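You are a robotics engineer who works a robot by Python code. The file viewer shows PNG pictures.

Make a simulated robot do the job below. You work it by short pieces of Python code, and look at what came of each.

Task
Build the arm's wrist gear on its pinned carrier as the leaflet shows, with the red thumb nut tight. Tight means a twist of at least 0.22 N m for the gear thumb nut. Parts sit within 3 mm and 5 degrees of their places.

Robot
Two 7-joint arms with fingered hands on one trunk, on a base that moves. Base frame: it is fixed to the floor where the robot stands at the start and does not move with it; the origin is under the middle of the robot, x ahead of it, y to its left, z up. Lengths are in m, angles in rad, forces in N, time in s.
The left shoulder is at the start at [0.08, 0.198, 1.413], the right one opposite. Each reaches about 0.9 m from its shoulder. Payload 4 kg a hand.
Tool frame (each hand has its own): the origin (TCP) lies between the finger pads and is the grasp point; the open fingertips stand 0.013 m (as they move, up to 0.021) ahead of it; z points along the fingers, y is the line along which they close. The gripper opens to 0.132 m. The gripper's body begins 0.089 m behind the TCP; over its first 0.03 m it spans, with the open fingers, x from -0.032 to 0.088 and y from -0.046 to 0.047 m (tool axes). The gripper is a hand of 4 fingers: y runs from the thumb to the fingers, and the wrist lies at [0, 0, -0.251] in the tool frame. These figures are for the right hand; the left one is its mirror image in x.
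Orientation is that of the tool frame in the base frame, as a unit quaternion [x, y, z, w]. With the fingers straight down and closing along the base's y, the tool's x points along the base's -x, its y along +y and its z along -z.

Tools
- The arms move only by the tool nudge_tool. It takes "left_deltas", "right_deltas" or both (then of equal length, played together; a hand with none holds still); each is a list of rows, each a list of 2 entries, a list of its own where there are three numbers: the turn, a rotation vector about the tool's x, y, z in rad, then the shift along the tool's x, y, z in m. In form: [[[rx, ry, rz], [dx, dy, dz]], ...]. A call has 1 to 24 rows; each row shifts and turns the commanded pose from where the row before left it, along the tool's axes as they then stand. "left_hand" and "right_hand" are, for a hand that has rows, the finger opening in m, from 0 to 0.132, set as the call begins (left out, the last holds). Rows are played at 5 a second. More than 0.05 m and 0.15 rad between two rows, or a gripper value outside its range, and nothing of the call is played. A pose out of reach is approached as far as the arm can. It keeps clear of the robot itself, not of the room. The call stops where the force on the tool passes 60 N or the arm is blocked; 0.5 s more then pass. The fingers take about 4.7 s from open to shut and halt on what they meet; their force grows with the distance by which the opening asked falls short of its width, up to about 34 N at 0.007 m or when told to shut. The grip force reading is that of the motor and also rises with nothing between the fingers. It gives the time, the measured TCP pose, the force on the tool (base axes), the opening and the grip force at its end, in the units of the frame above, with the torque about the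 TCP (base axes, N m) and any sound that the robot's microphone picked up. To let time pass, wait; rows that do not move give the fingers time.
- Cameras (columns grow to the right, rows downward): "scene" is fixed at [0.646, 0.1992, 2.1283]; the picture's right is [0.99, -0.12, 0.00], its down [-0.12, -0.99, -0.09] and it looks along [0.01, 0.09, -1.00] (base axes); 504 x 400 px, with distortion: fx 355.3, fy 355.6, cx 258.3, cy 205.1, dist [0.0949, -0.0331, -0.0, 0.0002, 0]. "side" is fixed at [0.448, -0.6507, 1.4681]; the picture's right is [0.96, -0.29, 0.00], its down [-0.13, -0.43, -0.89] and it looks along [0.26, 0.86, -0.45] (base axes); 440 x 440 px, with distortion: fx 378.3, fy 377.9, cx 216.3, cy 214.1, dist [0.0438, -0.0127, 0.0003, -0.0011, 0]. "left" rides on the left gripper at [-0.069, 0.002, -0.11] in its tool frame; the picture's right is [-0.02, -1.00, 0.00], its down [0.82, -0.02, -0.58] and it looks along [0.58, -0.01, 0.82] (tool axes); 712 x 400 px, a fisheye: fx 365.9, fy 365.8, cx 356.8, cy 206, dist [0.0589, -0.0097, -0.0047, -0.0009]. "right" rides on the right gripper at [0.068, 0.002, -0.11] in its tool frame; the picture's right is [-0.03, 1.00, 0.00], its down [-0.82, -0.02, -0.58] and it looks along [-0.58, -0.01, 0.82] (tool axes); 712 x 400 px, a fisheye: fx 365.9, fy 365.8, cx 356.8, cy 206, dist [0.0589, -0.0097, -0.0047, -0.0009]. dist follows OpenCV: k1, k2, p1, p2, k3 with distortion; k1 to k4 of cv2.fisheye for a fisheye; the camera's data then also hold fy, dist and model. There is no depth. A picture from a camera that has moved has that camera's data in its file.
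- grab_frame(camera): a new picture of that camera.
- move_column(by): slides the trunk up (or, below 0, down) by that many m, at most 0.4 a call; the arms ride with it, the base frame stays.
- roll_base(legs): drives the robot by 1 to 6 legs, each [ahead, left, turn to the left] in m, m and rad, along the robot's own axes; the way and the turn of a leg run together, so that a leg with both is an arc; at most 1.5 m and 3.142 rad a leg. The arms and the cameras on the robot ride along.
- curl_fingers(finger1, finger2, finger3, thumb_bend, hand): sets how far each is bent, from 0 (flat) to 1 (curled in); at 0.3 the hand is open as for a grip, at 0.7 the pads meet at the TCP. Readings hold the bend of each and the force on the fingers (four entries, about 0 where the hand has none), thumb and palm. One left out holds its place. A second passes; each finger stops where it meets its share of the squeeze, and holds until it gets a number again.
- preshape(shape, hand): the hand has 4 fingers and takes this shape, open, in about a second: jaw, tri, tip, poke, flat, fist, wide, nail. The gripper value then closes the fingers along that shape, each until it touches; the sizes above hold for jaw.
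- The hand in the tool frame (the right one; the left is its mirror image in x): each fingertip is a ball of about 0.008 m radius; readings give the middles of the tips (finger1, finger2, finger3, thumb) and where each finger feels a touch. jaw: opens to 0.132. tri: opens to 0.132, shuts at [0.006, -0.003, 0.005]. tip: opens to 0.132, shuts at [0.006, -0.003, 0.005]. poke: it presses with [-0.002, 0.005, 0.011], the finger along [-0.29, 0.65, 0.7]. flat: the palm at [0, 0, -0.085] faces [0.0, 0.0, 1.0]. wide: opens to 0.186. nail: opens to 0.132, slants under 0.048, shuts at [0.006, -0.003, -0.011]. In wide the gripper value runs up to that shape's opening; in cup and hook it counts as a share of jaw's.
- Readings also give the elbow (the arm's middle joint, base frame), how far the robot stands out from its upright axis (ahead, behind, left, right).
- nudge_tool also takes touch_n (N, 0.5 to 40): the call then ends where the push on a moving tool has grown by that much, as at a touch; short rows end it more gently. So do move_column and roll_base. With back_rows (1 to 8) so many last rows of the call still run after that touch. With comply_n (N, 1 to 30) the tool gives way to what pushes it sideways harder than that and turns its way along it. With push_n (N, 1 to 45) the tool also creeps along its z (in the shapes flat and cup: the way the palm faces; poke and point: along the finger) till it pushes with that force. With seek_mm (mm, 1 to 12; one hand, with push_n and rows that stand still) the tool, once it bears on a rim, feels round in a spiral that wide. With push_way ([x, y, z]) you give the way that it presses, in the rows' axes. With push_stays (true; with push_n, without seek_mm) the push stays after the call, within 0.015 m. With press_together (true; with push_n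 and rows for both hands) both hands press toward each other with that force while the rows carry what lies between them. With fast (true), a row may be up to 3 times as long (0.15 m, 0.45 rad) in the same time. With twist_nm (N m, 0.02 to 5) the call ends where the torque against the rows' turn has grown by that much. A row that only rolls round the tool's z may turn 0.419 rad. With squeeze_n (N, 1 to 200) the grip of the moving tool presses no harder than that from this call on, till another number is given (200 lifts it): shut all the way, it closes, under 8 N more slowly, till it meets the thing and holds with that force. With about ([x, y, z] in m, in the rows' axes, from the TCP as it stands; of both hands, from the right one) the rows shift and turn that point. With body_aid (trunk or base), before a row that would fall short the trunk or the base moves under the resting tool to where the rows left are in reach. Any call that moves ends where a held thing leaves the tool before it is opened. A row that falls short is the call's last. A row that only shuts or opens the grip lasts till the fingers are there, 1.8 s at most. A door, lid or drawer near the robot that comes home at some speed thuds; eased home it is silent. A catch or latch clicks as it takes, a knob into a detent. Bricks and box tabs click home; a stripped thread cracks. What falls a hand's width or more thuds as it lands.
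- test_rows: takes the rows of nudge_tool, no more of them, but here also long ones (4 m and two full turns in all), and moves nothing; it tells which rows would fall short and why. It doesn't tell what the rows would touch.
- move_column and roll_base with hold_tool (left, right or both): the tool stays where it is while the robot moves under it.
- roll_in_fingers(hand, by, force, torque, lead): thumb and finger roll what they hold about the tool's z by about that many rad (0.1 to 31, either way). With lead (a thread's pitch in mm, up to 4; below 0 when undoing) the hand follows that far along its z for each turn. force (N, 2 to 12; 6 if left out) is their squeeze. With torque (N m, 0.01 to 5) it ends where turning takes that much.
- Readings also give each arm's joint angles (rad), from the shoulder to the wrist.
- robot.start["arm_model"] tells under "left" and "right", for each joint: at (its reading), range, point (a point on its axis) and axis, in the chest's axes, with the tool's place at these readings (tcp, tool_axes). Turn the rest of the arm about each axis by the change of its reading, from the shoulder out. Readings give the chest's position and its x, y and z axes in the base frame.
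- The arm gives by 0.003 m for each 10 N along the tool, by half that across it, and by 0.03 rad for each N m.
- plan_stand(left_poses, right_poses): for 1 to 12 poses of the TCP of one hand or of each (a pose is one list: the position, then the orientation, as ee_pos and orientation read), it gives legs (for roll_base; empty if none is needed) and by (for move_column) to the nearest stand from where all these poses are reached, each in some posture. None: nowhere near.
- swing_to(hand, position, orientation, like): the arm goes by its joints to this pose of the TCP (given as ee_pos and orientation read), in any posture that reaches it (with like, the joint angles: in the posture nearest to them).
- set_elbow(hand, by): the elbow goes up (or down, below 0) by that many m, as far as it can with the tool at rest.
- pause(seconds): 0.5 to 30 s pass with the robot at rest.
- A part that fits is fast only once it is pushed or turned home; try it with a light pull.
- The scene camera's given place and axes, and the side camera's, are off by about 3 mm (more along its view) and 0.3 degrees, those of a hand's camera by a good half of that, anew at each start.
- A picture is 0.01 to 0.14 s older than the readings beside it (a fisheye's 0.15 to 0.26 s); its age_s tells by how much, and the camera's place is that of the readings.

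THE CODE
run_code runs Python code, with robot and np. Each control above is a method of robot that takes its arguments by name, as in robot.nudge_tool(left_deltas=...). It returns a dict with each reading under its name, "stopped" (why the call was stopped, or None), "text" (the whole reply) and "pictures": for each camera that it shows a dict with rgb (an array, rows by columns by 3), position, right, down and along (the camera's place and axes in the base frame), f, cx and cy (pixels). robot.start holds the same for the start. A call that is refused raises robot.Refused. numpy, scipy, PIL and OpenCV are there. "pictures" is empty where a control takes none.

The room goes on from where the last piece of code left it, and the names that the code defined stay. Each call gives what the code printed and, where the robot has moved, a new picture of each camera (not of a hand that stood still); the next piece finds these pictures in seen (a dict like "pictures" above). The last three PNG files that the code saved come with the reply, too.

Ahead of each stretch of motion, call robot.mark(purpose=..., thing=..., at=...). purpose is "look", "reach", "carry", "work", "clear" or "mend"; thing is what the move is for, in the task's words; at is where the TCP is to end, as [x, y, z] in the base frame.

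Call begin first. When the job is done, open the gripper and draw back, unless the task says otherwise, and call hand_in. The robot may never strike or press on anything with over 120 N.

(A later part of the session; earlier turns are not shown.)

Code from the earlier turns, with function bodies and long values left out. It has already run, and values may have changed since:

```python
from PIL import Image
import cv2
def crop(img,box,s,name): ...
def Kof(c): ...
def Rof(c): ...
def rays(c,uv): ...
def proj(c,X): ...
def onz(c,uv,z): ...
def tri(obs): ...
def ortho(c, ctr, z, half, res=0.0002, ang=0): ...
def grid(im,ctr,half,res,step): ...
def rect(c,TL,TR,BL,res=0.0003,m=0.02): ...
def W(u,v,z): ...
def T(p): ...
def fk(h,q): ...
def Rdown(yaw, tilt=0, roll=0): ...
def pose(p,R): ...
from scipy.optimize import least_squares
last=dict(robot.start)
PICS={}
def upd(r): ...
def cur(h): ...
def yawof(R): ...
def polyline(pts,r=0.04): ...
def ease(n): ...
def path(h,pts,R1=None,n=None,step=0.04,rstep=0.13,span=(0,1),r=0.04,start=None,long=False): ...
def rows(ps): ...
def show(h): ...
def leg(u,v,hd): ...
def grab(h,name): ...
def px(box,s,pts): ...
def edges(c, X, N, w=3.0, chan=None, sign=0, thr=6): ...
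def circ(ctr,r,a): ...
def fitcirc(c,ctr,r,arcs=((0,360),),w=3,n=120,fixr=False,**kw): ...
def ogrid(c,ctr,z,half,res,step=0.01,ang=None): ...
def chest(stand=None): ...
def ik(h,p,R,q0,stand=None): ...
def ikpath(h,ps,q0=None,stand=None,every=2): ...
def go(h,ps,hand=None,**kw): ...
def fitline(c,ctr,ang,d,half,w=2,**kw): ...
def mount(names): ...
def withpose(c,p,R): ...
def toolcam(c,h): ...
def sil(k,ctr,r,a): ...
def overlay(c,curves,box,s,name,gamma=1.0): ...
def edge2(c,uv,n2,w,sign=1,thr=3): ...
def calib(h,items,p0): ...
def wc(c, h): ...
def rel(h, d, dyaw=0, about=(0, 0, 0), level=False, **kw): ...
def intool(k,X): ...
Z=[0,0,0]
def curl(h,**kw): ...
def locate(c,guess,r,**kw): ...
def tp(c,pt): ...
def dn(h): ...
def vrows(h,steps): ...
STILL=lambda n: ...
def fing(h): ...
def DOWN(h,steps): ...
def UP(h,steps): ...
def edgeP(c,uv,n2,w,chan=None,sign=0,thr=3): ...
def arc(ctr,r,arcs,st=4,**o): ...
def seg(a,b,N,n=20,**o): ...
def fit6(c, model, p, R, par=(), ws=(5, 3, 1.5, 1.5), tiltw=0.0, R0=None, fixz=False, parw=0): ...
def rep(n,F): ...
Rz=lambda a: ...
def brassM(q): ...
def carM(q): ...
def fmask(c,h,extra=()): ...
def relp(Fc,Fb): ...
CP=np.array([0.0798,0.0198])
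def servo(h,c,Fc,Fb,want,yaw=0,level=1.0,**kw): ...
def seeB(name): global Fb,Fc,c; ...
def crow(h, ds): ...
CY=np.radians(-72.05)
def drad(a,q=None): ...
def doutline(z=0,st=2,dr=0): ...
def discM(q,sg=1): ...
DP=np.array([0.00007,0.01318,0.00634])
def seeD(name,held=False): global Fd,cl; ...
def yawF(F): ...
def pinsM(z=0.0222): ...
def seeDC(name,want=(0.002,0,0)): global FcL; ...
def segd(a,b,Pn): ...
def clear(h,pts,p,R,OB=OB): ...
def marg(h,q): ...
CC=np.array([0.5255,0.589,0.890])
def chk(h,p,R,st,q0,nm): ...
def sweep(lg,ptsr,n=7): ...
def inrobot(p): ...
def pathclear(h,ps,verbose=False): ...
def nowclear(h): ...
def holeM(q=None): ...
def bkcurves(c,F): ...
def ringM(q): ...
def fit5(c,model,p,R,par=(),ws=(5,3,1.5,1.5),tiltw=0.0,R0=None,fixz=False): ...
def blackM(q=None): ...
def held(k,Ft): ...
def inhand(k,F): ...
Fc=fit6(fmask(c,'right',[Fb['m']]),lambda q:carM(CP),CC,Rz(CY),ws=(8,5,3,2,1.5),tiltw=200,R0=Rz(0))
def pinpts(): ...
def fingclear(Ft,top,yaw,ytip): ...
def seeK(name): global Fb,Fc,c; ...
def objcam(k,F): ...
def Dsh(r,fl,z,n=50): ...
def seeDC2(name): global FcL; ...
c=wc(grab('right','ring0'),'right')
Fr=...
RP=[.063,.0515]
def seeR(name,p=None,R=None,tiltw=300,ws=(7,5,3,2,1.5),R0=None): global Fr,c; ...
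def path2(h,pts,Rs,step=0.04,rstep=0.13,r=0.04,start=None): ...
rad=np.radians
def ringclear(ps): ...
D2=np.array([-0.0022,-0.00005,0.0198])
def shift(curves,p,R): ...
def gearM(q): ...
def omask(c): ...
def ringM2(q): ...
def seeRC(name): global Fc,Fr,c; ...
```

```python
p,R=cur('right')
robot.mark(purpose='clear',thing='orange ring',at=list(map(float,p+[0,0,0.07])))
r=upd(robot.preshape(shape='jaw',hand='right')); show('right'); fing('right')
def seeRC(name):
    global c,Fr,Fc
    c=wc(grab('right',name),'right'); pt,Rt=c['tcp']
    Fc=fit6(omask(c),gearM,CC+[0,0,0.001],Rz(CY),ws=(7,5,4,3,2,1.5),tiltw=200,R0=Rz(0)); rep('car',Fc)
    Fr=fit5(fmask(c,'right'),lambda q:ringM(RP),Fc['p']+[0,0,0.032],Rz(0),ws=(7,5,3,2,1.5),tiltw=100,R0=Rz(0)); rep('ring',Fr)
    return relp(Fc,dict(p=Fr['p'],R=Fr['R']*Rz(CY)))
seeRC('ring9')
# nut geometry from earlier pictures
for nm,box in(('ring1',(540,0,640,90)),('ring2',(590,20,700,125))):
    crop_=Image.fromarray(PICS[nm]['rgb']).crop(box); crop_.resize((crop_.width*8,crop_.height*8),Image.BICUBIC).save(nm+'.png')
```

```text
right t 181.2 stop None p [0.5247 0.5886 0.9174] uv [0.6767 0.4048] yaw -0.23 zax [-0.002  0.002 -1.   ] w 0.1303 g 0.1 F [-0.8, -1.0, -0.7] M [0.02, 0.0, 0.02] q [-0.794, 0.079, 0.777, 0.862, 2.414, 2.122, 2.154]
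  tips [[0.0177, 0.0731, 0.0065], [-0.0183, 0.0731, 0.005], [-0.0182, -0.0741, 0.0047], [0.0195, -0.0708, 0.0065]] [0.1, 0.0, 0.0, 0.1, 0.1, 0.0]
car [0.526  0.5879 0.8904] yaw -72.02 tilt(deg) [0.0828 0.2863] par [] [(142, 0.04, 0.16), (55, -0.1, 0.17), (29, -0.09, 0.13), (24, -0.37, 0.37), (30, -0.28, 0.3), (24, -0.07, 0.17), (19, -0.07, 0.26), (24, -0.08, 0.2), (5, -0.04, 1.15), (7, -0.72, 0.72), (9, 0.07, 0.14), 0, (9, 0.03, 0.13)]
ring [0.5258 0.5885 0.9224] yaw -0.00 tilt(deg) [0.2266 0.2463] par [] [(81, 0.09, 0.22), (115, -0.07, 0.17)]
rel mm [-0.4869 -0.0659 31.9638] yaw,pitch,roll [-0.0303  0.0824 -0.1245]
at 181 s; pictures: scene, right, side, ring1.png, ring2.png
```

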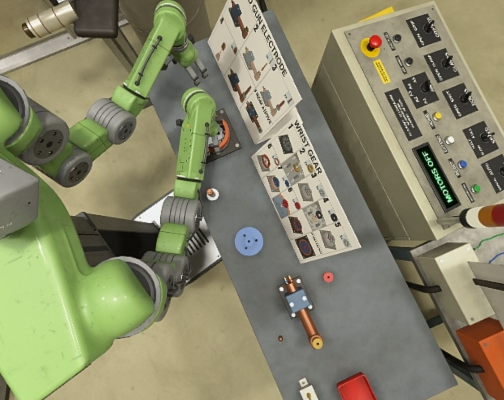

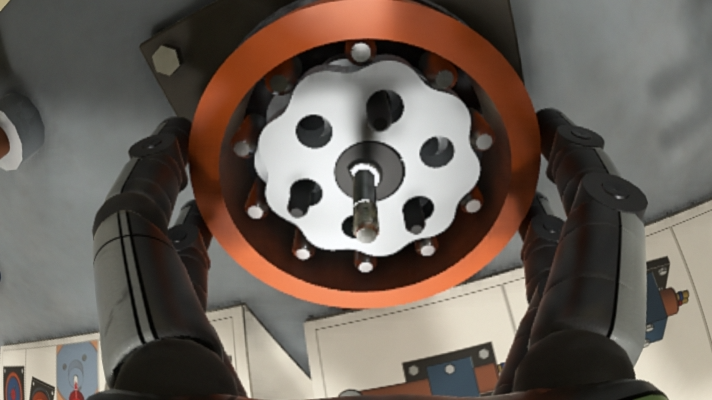

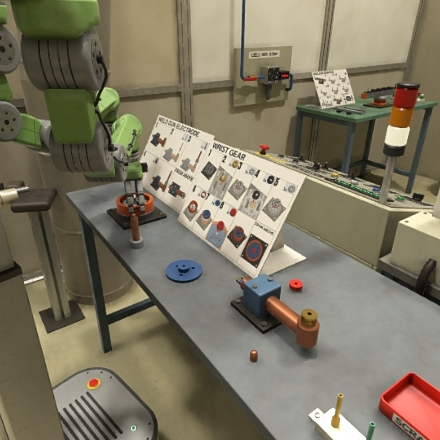

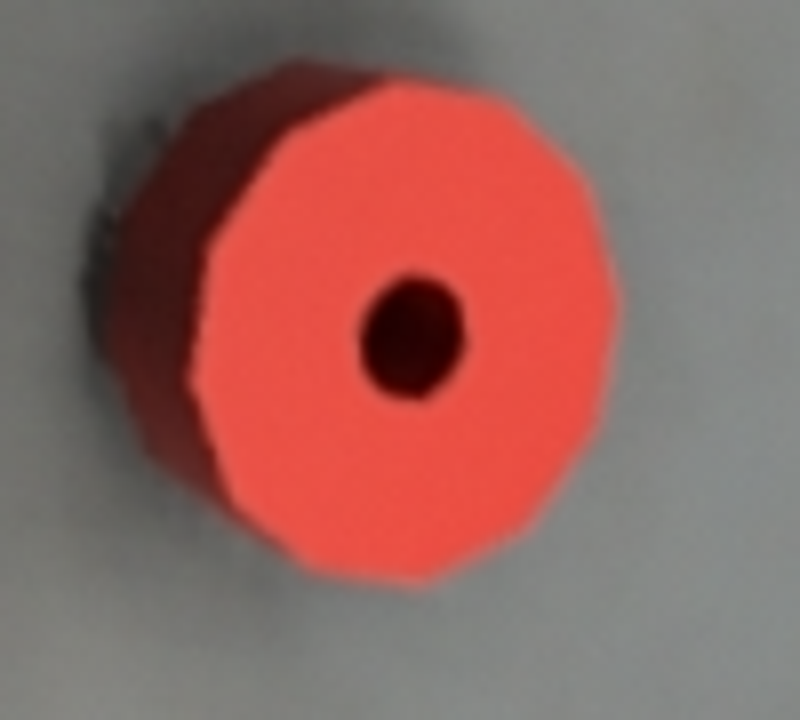

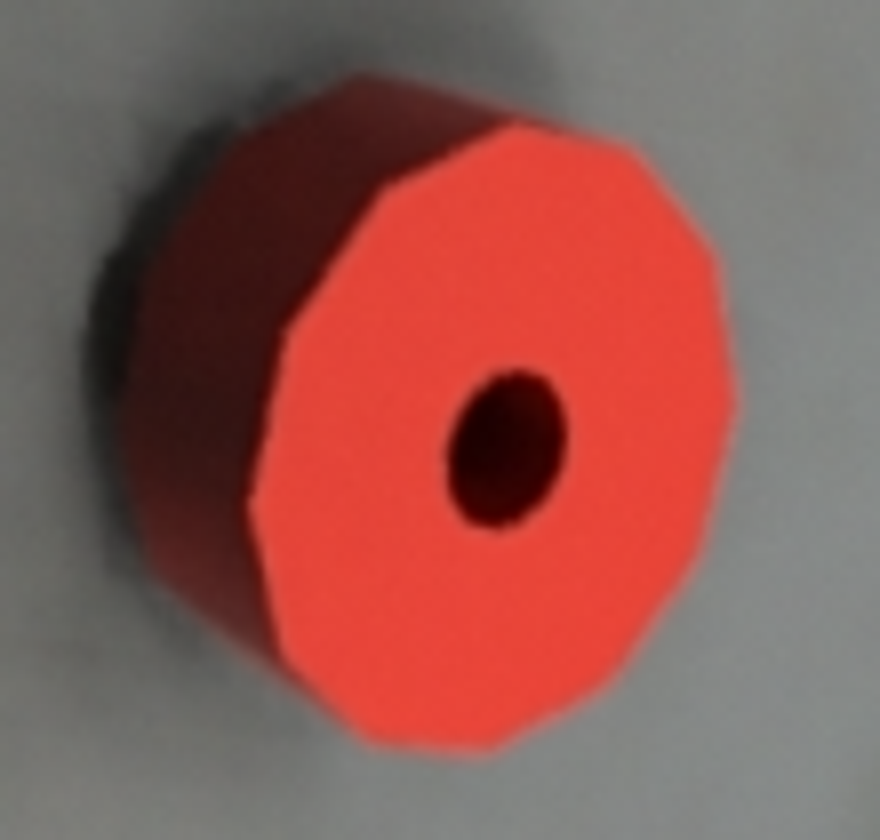

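```python
k=wc(PICS['ring2'],'right'); zt=0.8942-0.032
top=np.array([(517,121),(634,147),(719,255),(742,405),(703,563),(610,690),(487,758),(368,745),(277,650),(247,503),(285,332),(383,190)])/8+[590,20]-0.5
bot=np.array([(362,70),(236,138),(146,272),(119,428),(152,577)])/8+[590,20]-0.5
def nutpts(x):
    a=x[2]+np.arange(12)*np.pi/6*sg
    P=np.c_[x[0]+x[3]*np.cos(a),x[1]+x[3]*np.sin(a),np.full(12,zt+x[4])]; B=P[[0,11,10,9,8]].copy(); B[:,2]=zt
    return np.r_[(proj(k,P)-top).ravel(),(proj(k,B)-bot).ravel()]
best=None
for sg in(-1,):
    for a0 in np.arange(0,6.28,1.0):
        s=least_squares(nutpts,[0.871,0.045,a0,0.0175,0.015],bounds=([0,-1,-9,0.005,0.003],[2,1,9,0.03,0.04]))
        if best is None or s.cost<best.cost: best=s
print(best.x,best.cost,np.degrees(best.x[2])%30)
NUT=np.r_[best.x[:2]-[0,0.001],0.861+best.x[4]]; print(NUT,T(NUT))
hole=np.array([(447,460),(568,438),(520,369),(497,529)])/8+[590,20]-0.5
Hh=onz(k,hole,zt+best.x[4]); print(np.linalg.norm(Hh[0]-Hh[1]),np.linalg.norm(Hh[2]-Hh[3]))
qr=[0.876, 0.506, 0.702, 0.415, 2.494, 1.986, 0.422]
for yw in(8,40,60,80,107,130):
    q=np.array(qr); q[6]-=rad(yw-8)
    q,e,pts=ik('right',np.r_[NUT[:2],0.876],Rdown(rad(yw)),q); print(yw,q.round(2),round(e,4),clear('right',pts,np.r_[NUT[:2],0.876],Rdown(rad(yw))),'elbow',pts[3].round(3))
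```

```text
[ 0.8714  0.0507 -2.7275  0.0176  0.0124] 1.923212466541261 23.72453954939499
[0.8714 0.0497 0.8734] [ 0.8464 -0.2132  0.8734]
0.008711657929610657 0.008754331207688232
8 [0.69 0.11 0.78 0.68 2.53 1.9  0.65] 0.0 {'up': 0.253, 'fore': 0.045, 'wr': 0.022, 'hand': 0.021, 'cam': 0.06, 'fing': 0.02} elbow [0.571 0.103 1.166]
40 [0.69 0.11 0.78 0.68 2.53 1.9  0.09] 0.0 {'up': 0.253, 'fore': 0.046, 'wr': 0.022, 'hand': 0.021, 'cam': 0.089, 'fing': -0.001} elbow [0.571 0.103 1.166]
60 [ 0.69  0.11  0.78  0.68  2.53  1.9  -0.26] 0.0 {'up': 0.253, 'fore': 0.046, 'wr': 0.022, 'hand': 0.021, 'cam': 0.104, 'fing': -0.006} elbow [0.571 0.103 1.166]
80 [ 0.69  0.11  0.78  0.68  2.53  1.9  -0.61] 0.0 {'up': 0.253, 'fore': 0.046, 'wr': 0.022, 'hand': 0.021, 'cam': 0.113, 'fing': 0.012} elbow [0.571 0.103 1.166]
107 [ 0.69  0.11  0.78  0.68  2.53  1.9  -1.08] 0.0 {'up': 0.253, 'fore': 0.046, 'wr': 0.022, 'hand': 0.021, 'cam': 0.119, 'fing': 0.042} elbow [0.571 0.103 1.166]
130 [ 0.69  0.11  0.78  0.68  2.53  1.9  -1.48] 0.0 {'up': 0.253, 'fore': 0.046, 'wr': 0.022, 'hand': 0.021, 'cam': 0.116, 'fing': 0.067} elbow [0.571 0.103 1.166]
at 181 s; pictures: none, as the robot has not moved
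```

```python
p,R=cur('right'); st=(p+[0,0,0.045],R)
hov=W(0.845,-0.35,0.975)
pts=[p+[0,0,0.07],W(0.737,0.18,0.995),W(0.737,-0.08,0.995),W(0.765,-0.27,0.995),hov]
Rs=[Rdown(0),Rdown(rad(-12),rad(-16)),Rdown(rad(-12),rad(-16))*Rz(-rad(35)),Rdown(rad(-12),rad(-6))*Rz(-rad(85)),Rdown(rad(115))]
ps=path2('right',pts,Rs,step=0.046,rstep=0.147,start=st); print(len(ps)-1); pathclear('right',ps)
rw=UP('right',[0.045])+rows(ps)
t=robot.test_rows(right_deltas=rw[:24])['text']; print(t)
```

```text
39
q [ 0.91  0.47  0.93  0.15  2.54  1.88 -1.44] err 0.0 {'up': 0.281, 'fore': 0.12, 'wr': 0.094, 'hand': 0.075, 'cam': 0.171, 'fing': 0.05}
every row is in reach
right fingertips at the last pose, as now bent (base frame): [[0.68, 0.235, 1.006], [0.714, 0.246, 0.998], [0.76, 0.108, 0.978], [0.725, 0.098, 0.986]]
at 181 s; pictures: scene, side
```

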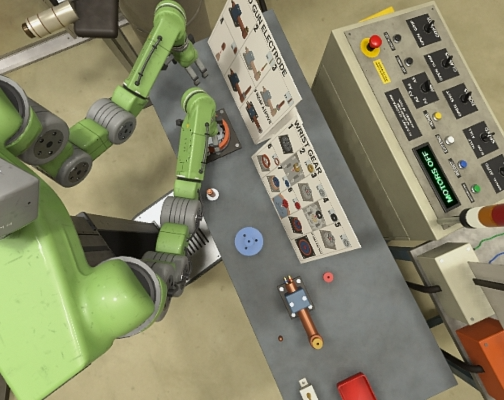

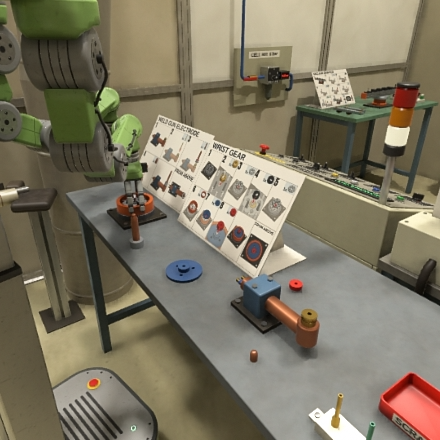

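```python
def Rl(yaw,tilt,ld=-12): return Rdown(rad(ld),rad(tilt))*Rz(-rad(yaw-ld))
hov=W(0.83,-0.34,0.975)
pts=[p+[0,0,0.07],W(0.737,0.18,0.995),W(0.737,-0.08,0.995),W(0.765,-0.26,0.995),hov]
Rs=[Rl(3,0),Rl(35,-15),Rl(74,-16),Rl(101,-5),Rl(115,0)]
ps=path2('right',pts,Rs,step=0.046,rstep=0.147,start=st); print(len(ps)-1); pathclear('right',ps)
rw=UP('right',[0.045])+rows(ps)
t=robot.test_rows(right_deltas=rw)['text']; print(t); assert t.startswith('every')
r=go('right',UP('right',[0.01,0.02,0.015])); fing('right')
assert not r['stopped']
robot.mark(purpose='reach',thing='red thumb nut',at=list(map(float,hov)))
r=go('right',ps,hand=0.036); fing('right')
grab('right','N0');
```

```text
20
q [ 0.92  0.34  0.99  0.3   2.49  1.98 -1.49] err 0.0 {'up': 0.283, 'fore': 0.121, 'wr': 0.095, 'hand': 0.076, 'cam': 0.144, 'fing': 0.025}
every row is in reach
right fingertips at the last pose, as now bent (base frame): [[0.837, -0.122, 0.973], [0.823, -0.089, 0.973], [0.956, -0.026, 0.973], [0.969, -0.061, 0.972]]
right t 182.2 stop None p [0.5249 0.5887 0.963 ] uv [0.6769 0.4048] yaw -0.23 zax [-0.002 -0.008 -1.   ] w 0.1317 g 0.1 F [0.3, 0.7, 0.2] M [0.04, -0.02, 0.01] q [-0.794, 0.058, 0.899, 0.857, 2.307, 2.29, 2.051]
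   right joints allow a turn about the tool's z of : [1.047, -5.236]
   stops so far : 3, the hardest at 62 N
  tips [[0.0182, 0.0745, 0.0052], [-0.0183, 0.0731, 0.005], [-0.0182, -0.0741, 0.0047], [0.019, -0.0737, 0.0052]] [0.0, 0.0, 0.0, 0.0, 0.1, 0.0]
right t 187.4 stop None p [ 0.8967 -0.0736  0.9773] uv [ 0.8337 -0.3384] yaw 115.16 zax [ 0.0018 -0.0083 -1.    ] w 0.0352 g 0.0 F [0.0, -0.2, -0.2] M [-0.01, -0.01, -0.01] q [0.908, 0.328, 0.956, 0.386, 2.45, 2.047, -1.52]
   right joints allow a turn about the tool's z of : [4.712, -1.571]
   stops so far : 3, the hardest at 62 N
  tips [[0.0182, 0.0257, 0.0054], [-0.0184, 0.0259, 0.0047], [-0.0178, -0.0254, 0.0049], [0.0189, -0.0252, 0.0048]] [0.0, 0.0, 0.0, 0.0, 0.0, 0.1]
at 187 s; pictures: scene, right, side
```

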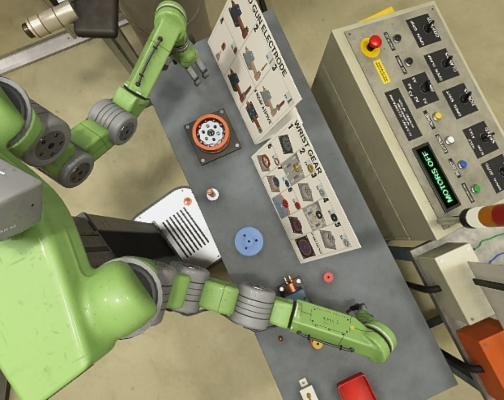

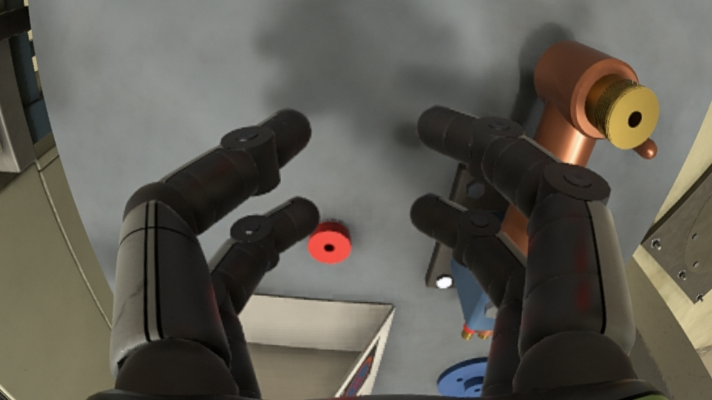

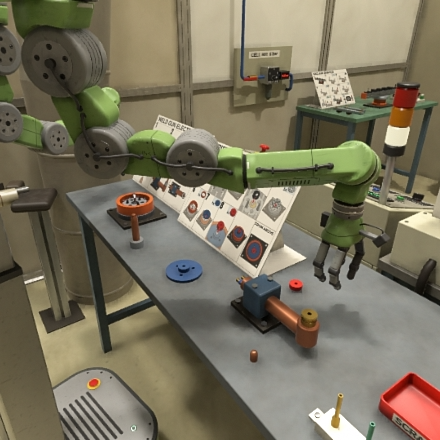

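```python
def armpts(h,q=None):
    cp,cm=chest(); P,t,_=fk(h,last[h+'_joint angles'] if q is None else q); P=np.vstack([P,t]); P=(cm@P.T).T+cp
    return np.vstack([np.linspace(P[i],P[i+1],8) for i in range(1,len(P)-1)])
def armgap(h,ps):
    o=armpts('right' if h=='left' else 'left'); q=np.array(last[h+'_joint angles']); w=9; qs=[]
    for a,b in ps[1:]:
        q,e,_=ik(h,a,b,q); qs.append(q); w=min(w,np.linalg.norm(armpts(h,q)[:,None]-o[None],axis=2).min())
    print('arm gap (axes)',round(w,3),'min q2',np.min(qs,axis=0)[1].round(2))
BL=np.array([0.614,0.198,0.88])
p,R=cur('left')
hv=np.r_[BL[:2],0.93]
ps=path('left',[W(0.70,0.45,0.978),W(0.70,0.30,0.975),W(0.70,0.12,0.96),hv],Rdown(rad(-155)),step=0.045,r=0.06); print(len(ps)-1)
pathclear('left',ps); armgap('left',ps)
print(robot.test_rows(left_deltas=rows(ps)+[[Z,[0,0,0.052]]])['text'])
```

```text
16
q [-1.12  0.13  0.91  0.63  0.69 -2.05  0.15] err 0.0 {'up': 0.374, 'fore': 0.192, 'wr': 0.153, 'hand': 0.117, 'cam': 0.212, 'fing': 0.081}
arm gap (axes) 0.153 min q2 -0.53
every row is in reach
left fingertips at the last pose, as now bent (base frame): [[0.618, 0.143, 0.873], [0.65, 0.159, 0.873], [0.607, 0.251, 0.873], [0.575, 0.236, 0.873]]
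at 187 s; pictures: scene, side
```

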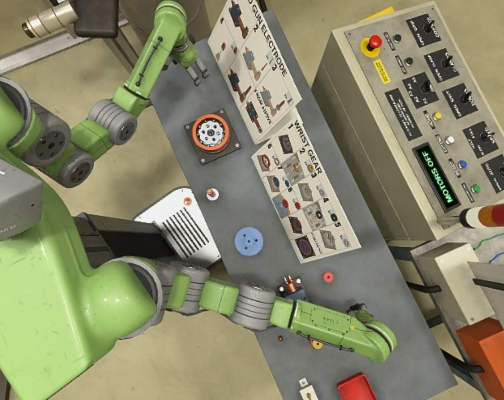

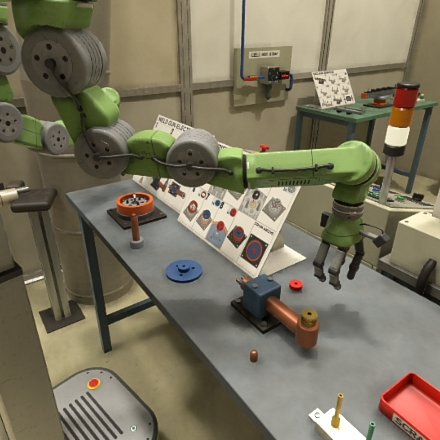

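```python
hv=np.r_[BL[:2],0.915]
ps=path('left',[W(0.70,0.45,0.978),W(0.70,0.30,0.975),W(0.70,0.12,0.94),hv],Rdown(rad(-155)),step=0.043,r=0.06)
pathclear('left',ps); armgap('left',ps)
robot.mark(purpose='reach',thing='blue cover',at=[float(BL[0]),float(BL[1]),0.884])
r=go('left',ps,hand=0.036); fing('left')
cl=wc(grab('left','B0'),'left')
overlay(cl,[],(150,0,570,320),3.3,'a.png',0.7)
```

```text
q [-1.12  0.14  0.87  0.63  0.66 -2.    0.13] err 0.0 {'up': 0.371, 'fore': 0.185, 'wr': 0.145, 'hand': 0.109, 'cam': 0.204, 'fing': 0.074}
arm gap (axes) 0.16 min q2 -0.53
left t 191.9 stop None p [0.6141 0.1961 0.9172] uv [0.6446 0.0035] yaw -154.71 zax [-0.003  -0.0048 -1.    ] w 0.0358 g 0.1 F [0.1, -0.3, -1.1] M [0.0, -0.03, 0.02] q [-1.115, 0.112, 0.955, 0.548, 0.651, -1.97, 0.115]
   left joints allow a turn about the tool's z of : [3.142, -2.967]
   stops so far : 3, the hardest at 62 N
  tips [[-0.0181, 0.0258, 0.0054], [0.0184, 0.0259, 0.0052], [0.0176, -0.0257, 0.0055], [-0.0177, -0.0255, 0.0046]] [0.0, 0.0, 0.1, 0.0, 0.0, 0.0]
at 192 s; pictures: scene, left, side, a.png
```

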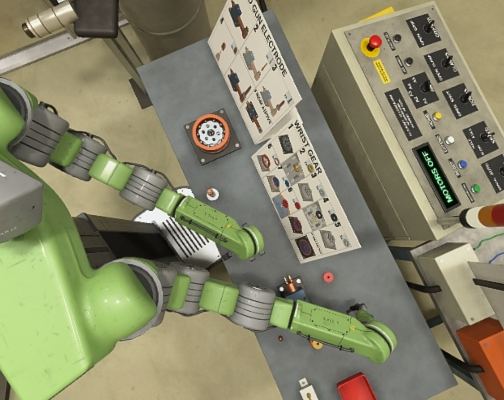

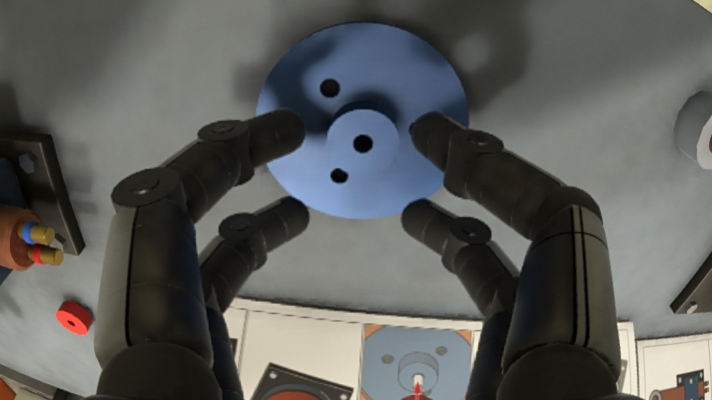

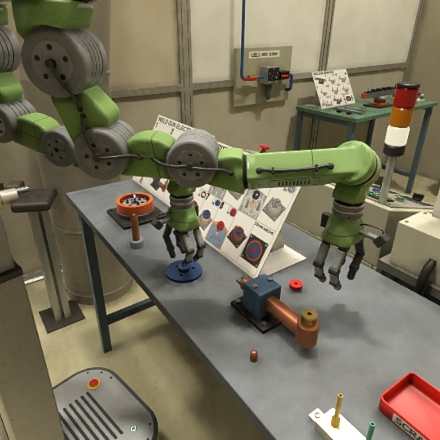

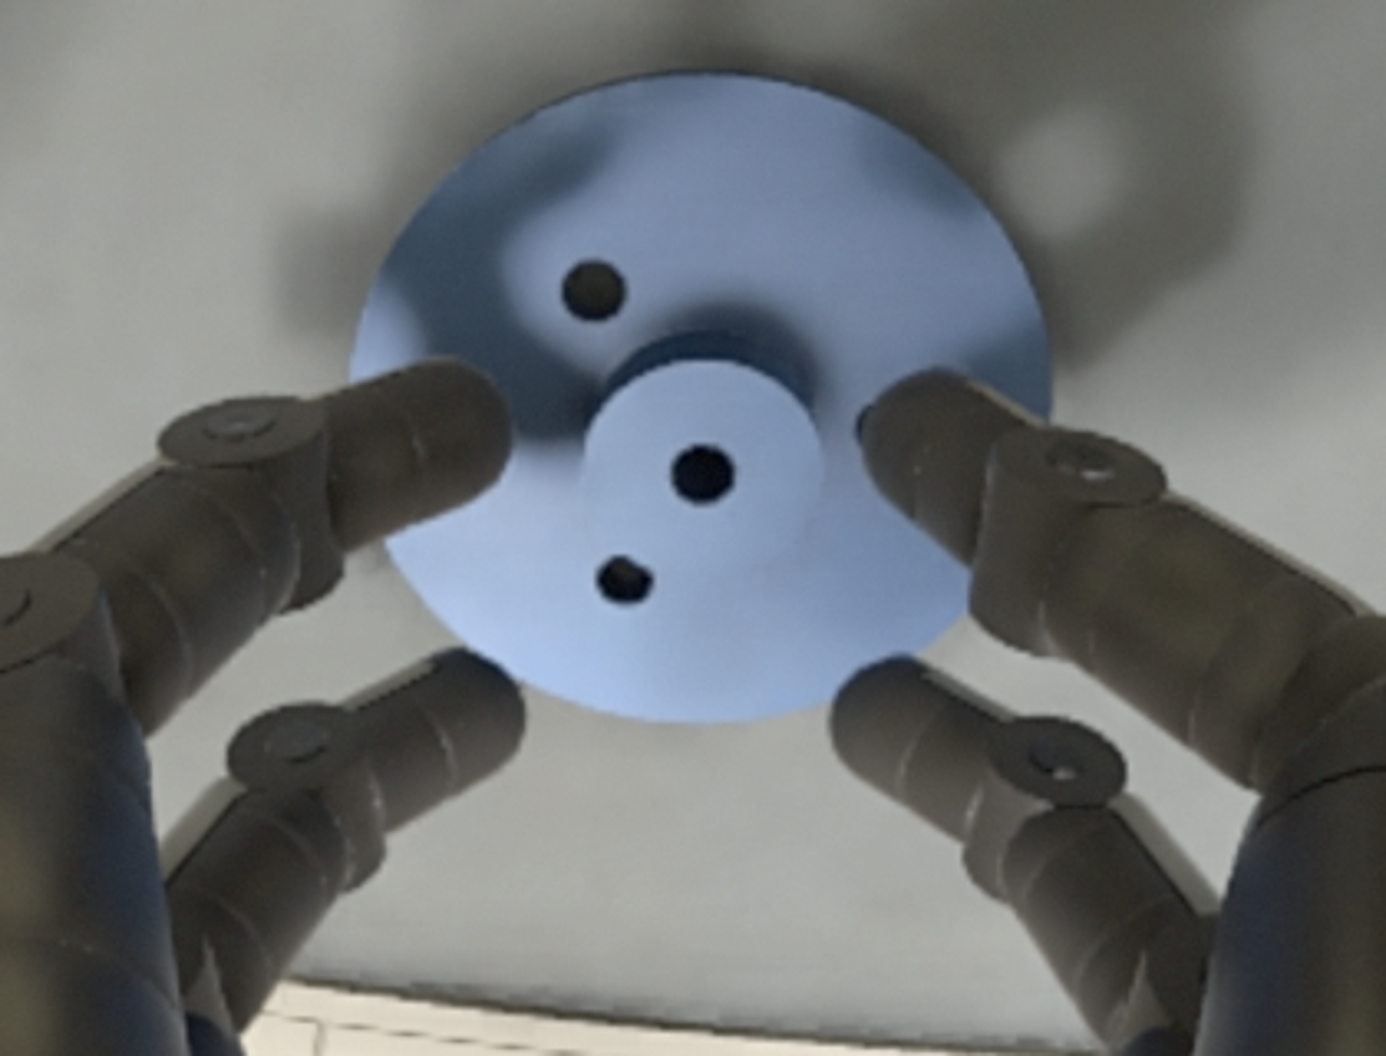

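```python
pix=np.array([(594,290),(625,580),(703,474)])/3.3+[150,0]-0.5
X=onz(cl,pix[:2],0.868); Xc=onz(cl,pix[2:],0.880); print(X,Xc,np.linalg.norm(X[0]-X[1])/3**.5, np.degrees(np.arctan2(*(X-Xc)[:,1::-1].T)))
BR=[-1,0,1]
def blueM(q):
    ro,rh,ru,hu,rb=q
    return [arc([0,0,0],ro,((0,360),),3,chan=[0,0,1],sign=-1,thr=3)]+[arc([.026*np.cos(a),.026*np.sin(a),0],rh,((0,360),),12,chan=[0,0,1],sign=1,thr=3) for a in rad([0,120,240])]+[arc([0,0,hu],ru,((0,360),),6,chan=[0,0,1],sign=-1,thr=4),arc([0,0,hu],rb,((0,360),),12,chan=[0,0,1],sign=1,thr=3)]
a0=np.arctan2(*(X[1]-Xc[0])[1::-1])
Fb=fit6(fmask(cl,'left'),blueM,np.r_[Xc[0,:2],0.868],Rz(a0),par=[.05,.004,.015,.012,.004],ws=(6,4,3,2,1.5),tiltw=600,R0=Rz(0)); rep('blue',Fb)
overlay(cl,[Fb['e']],(150,0,570,320),3.3,'a.png',0.7)
pt,Rt=cl['tcp']; print((Rt.inv().apply(Fb['p']-pt)*1e3).round(2))
```

```text
[[0.6012 0.1769 0.868 ]
 [0.6401 0.2001 0.868 ]] [[0.6141 0.1998 0.88  ]] 0.026159251274554648 [-119.5727    0.5398]
blue [0.6139 0.1996 0.8687] yaw 0.67 tilt(deg) [0.0112 0.0045] par [50.3096  4.3479 16.0748 12.2402  4.3497] [(64, 0.0, 0.23), (29, 0.01, 0.17), 0, (30, -0.02, 0.11), (37, -0.01, 0.25), (30, -0.02, 0.13)]
[ 1.06 -2.64 48.41]
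at 192 s; pictures: a.png
```

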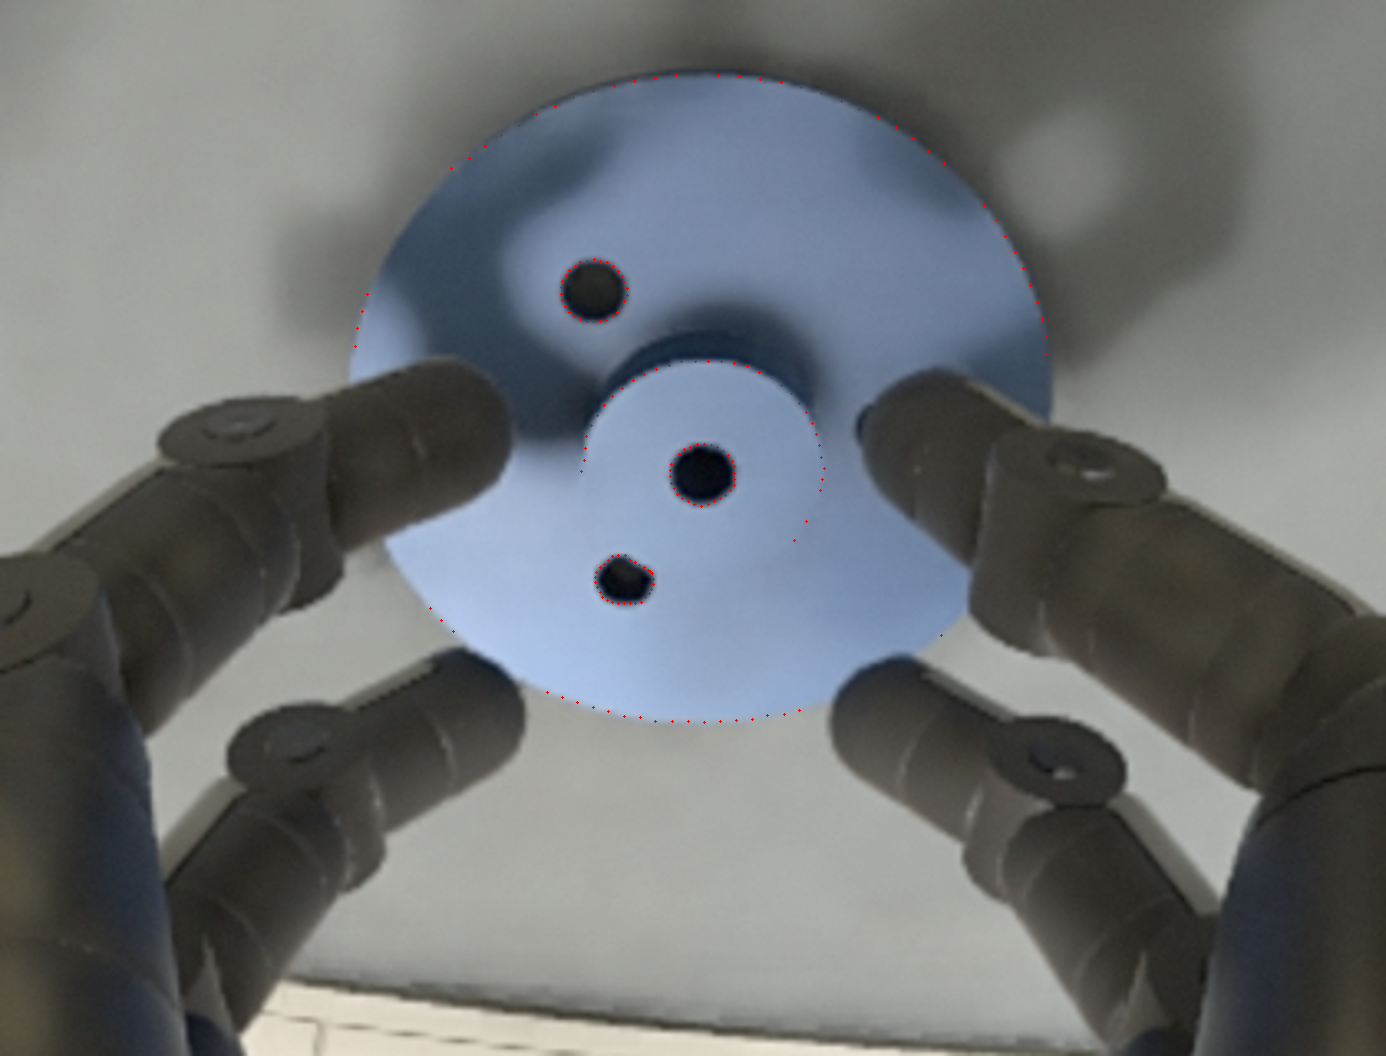

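```python
BP=list(Fb['par'])
def seeB(name,p=None,R=None,tiltw=300,ws=(7,5,3,2,1.5),R0=None):
    global cl,Fb
    cl=wc(grab('left',name),'left')
    if p is None: p,R=Fb['p'],Fb['R']
    Fb=fit6(fmask(cl,'left'),lambda q:blueM(BP),p,R,ws=ws,tiltw=tiltw,R0=R0 if R0 is not None else R); rep('blue',Fb)
    pt,Rt=cl['tcp']; Fb['tp']=Rt.inv().apply(Fb['p']-pt); Fb['tR']=Rt.inv()*Fb['R']
    print('blue in tool mm',(Fb['tp']*1e3).round(2),'axis in tool',np.degrees(Fb['tR'].apply([0,0,-1.])[:2]).round(2),'x in tool',np.degrees(np.arctan2(*Fb['tR'].apply([1.,0,0])[1::-1])).round(2))
p,R=cur('left'); pt,Rt=cl['tcp']
tg=p+(Fb['p']+[0,0,0.020]-pt)
ps=path('left',[tg+[0,0,0.012],tg],Rdown(rad(-119.5)),step=0.012,r=0.005); pathclear('left',ps)
r=go('left',ps); fing('left')
seeB('B1',R0=Rz(0)); overlay(cl,[Fb['e']],(150,0,570,320),3.3,'a.png',0.7)
```

```text
q [-1.11  0.13  0.93  0.47  0.58 -1.84  0.67] err 0.0 {'up': 0.375, 'fore': 0.203, 'wr': 0.163, 'hand': 0.128, 'cam': 0.208, 'fing': 0.075}
left t 193.6 stop None p [0.6136 0.199  0.8864] uv [0.645  0.0064] yaw -119.74 zax [-0.003   0.0052 -1.    ] w 0.0358 g 0.0 F [-0.3, 0.2, -0.1] M [-0.01, 0.04, -0.01] q [-1.114, 0.129, 0.934, 0.457, 0.579, -1.84, 0.66]
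   left joints allow a turn about the tool's z of : [3.665, -2.443]
   stops so far : 3, the hardest at 62 N
  tips [[-0.0181, 0.0258, 0.0054], [0.0184, 0.0259, 0.0052], [0.0176, -0.0257, 0.0055], [-0.0177, -0.0255, 0.0046]] [0.1, 0.0, 0.1, 0.0, 0.0, 0.1]
blue [0.6131 0.2003 0.8656] yaw 0.76 tilt(deg) [-0.0023 -0.0551] par [] [(53, -0.02, 0.2), (30, -0.08, 0.16), (26, -0.04, 0.17), (30, -0.25, 0.25), (43, 0.14, 0.25), (30, 0.01, 0.14)]
blue in tool mm [-0.07 -0.83 20.84] axis in tool [-0.11  0.2 ] x in tool 59.4
at 194 s; pictures: scene, left, side, a.png
```

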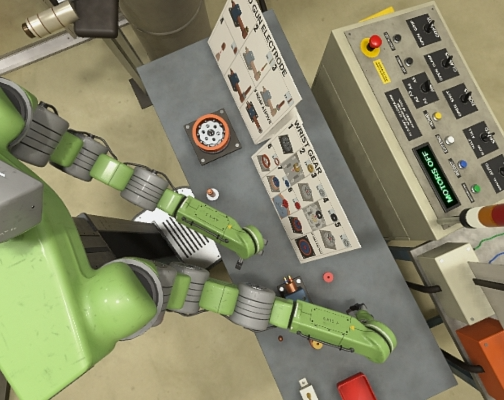

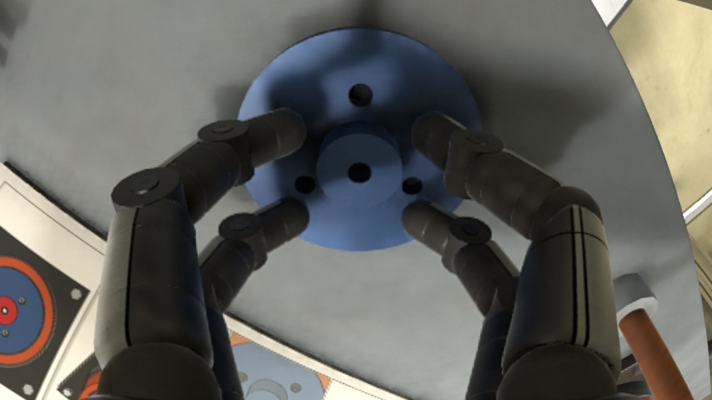

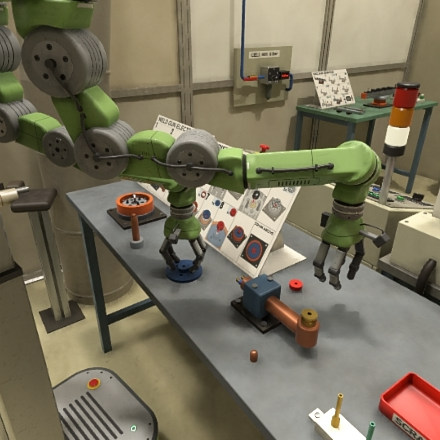

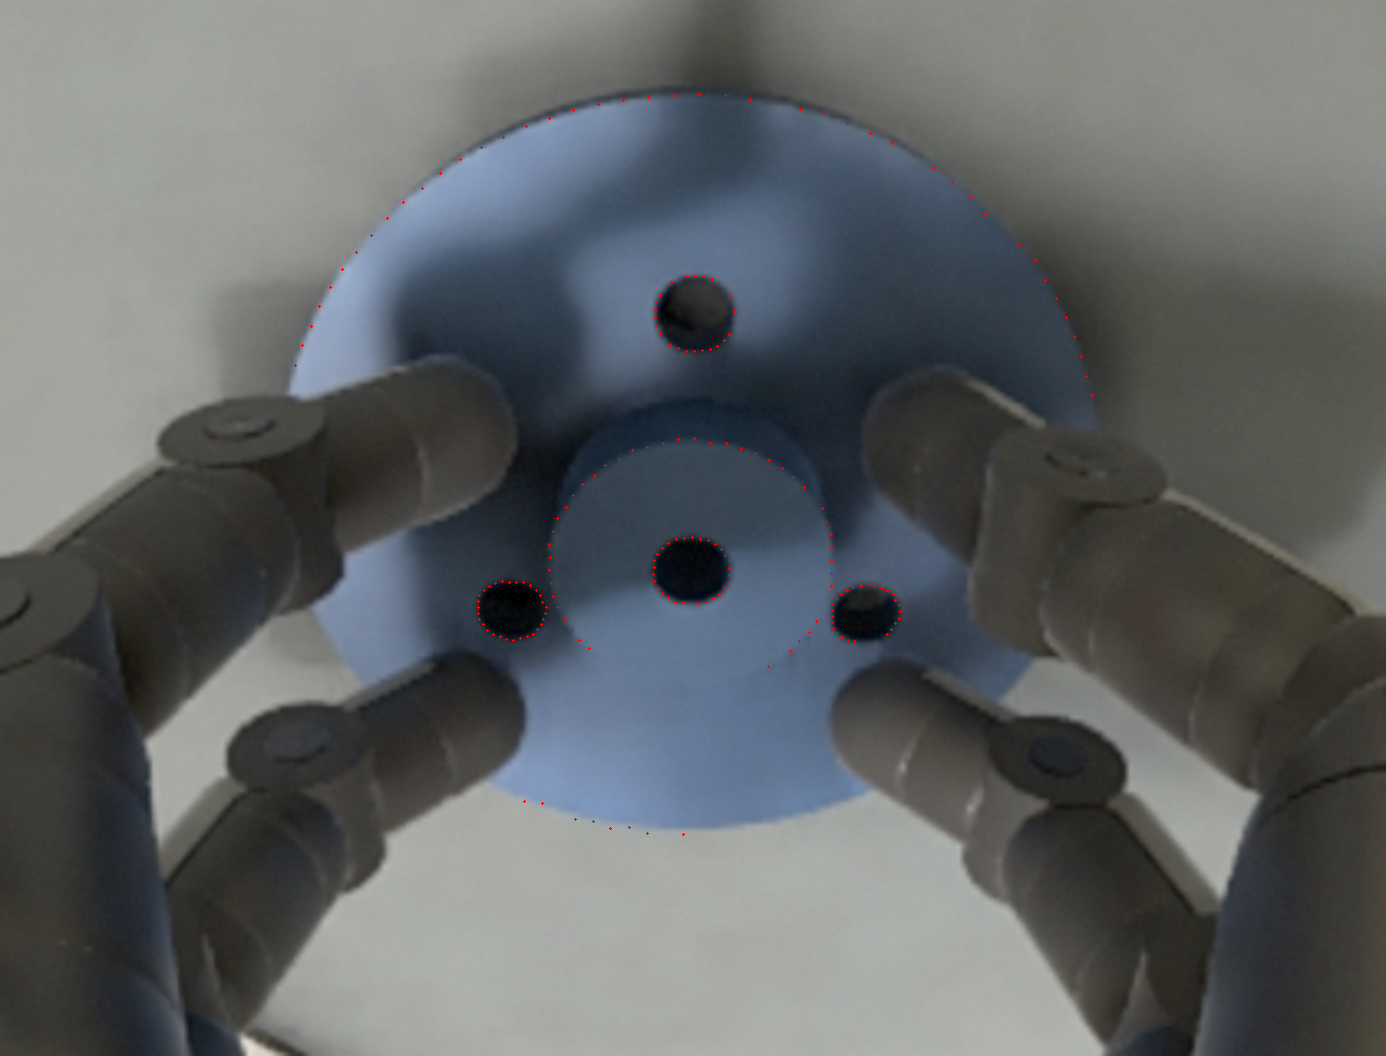

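```python
r=go('left',[[Z,[0,-0.0004,0.0015]],[Z,[0,-0.0003,0.0015]]]+[[Z,[0,0,0.001]]]*3,touch_n=1.5); fing('left')
seeB('B2',R0=Rz(0))
```

```text
left t 195.3 stop stopped in row 5 (left hand): the force on the tool changed by as much as was asked; the commanded pose now lies on the row's line, as far along as the tool got p [0.6118 0.2007 0.882 ] uv [0.6438 0.0086] yaw -120.00 zax [-0.002   0.0035 -1.    ] w 0.0361 g 0.1 F [0.3, -0.1, 0.5] M [0.0, 0.05, 0.06] q [-1.115, 0.127, 0.925, 0.457, 0.574, -1.827, 0.653]
   left joints allow a turn about the tool's z of : [3.665, -2.443]
   stops so far : 3, the hardest at 62 N
   stopped in row 5 (left hand) : the force on the tool changed by as much as was asked; the commanded pose now lies on the row's line, as far along as the tool got
  tips [[-0.0181, 0.0258, 0.0054], [0.0184, 0.0259, 0.0052], [0.0176, -0.0257, 0.0055], [-0.0177, -0.0255, 0.0046]] [0.0, 0.0, 0.0, 0.0, 0.0, 0.1]
blue [0.6127 0.2006 0.8659] yaw 0.51 tilt(deg) [-0.0168  0.0036] par [] [(51, -0.08, 0.2), (17, -0.19, 0.26), (20, -0.06, 0.11), (30, -0.18, 0.19), (45, 0.2, 0.27), (30, -0.2, 0.23)]
blue in tool mm [-0.02  0.93 15.7 ] axis in tool [-0.05  0.17] x in tool 59.43
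at 195 s; pictures: scene, left, side
```

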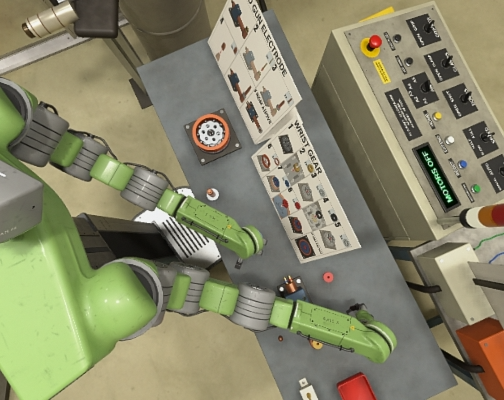

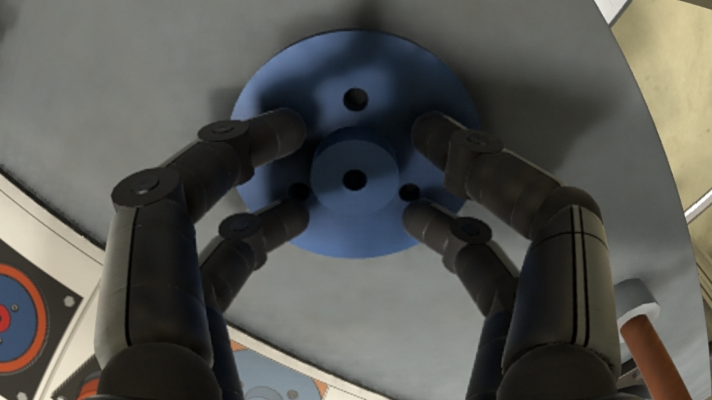

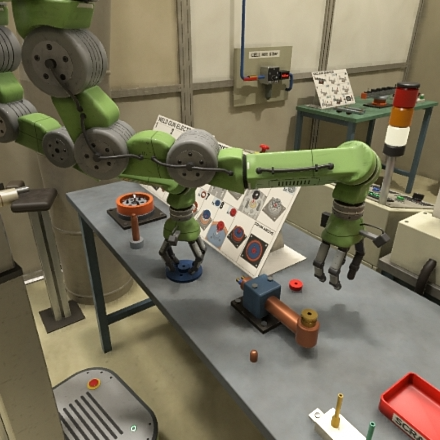

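```python
r=go('left',[[Z,[0,0.0003,0.0008]],[Z,[0,0.0002,0.0007]]]+STILL(5),hand=0.0,squeeze_n=12); fing('left')
seeB('B3',R0=Rz(0),tiltw=100); overlay(cl,[Fb['e']],(150,0,570,320),3.3,'a.png',0.6)
```

```text
left t 198.6 stop None p [0.6127 0.2007 0.8818] uv [0.6447 0.0083] yaw -120.00 zax [-0.002   0.0035 -1.    ] w 0.0066 g 12.2 F [0.2, 0.8, 0.2] M [-0.02, 0.05, -0.02] q [-1.114, 0.131, 0.92, 0.457, 0.572, -1.822, 0.648]
   left_mean force : [0.26, 0.35, -0.07]
   left_touch : [[-0.0138, 0.0006, 0.0036], [0.0138, 0.0014, 0.0038], [0.0137, -0.0123, 0.0031], [-0.0151, -0.0068, 0.0045]]
   right_mean force : [-0.03, 0.2, -0.12]
   left joints allow a turn about the tool's z of : [3.665, -2.443]
   stops so far : 3, the hardest at 62 N
  tips [[-0.0179, 0.0026, 0.0029], [0.0169, 0.004, 0.0033], [0.0179, -0.014, 0.0027], [-0.0202, -0.0085, 0.0041]] [11.3, 12.4, 10.0, 0.0, 12.3, 0.1]
blue [0.6079 0.2047 0.8667] yaw 3.28 tilt(deg) [ 0.0094 -0.0493] par [] [(52, 0.01, 0.18), 0, 0, (13, -0.08, 0.11), 0, (18, -0.14, 0.2)]
blue in tool mm [ 0.98 -5.62 14.3 ] axis in tool [-0.08  0.13] x in tool 56.74
at 199 s; pictures: scene, left, side, a.png
```

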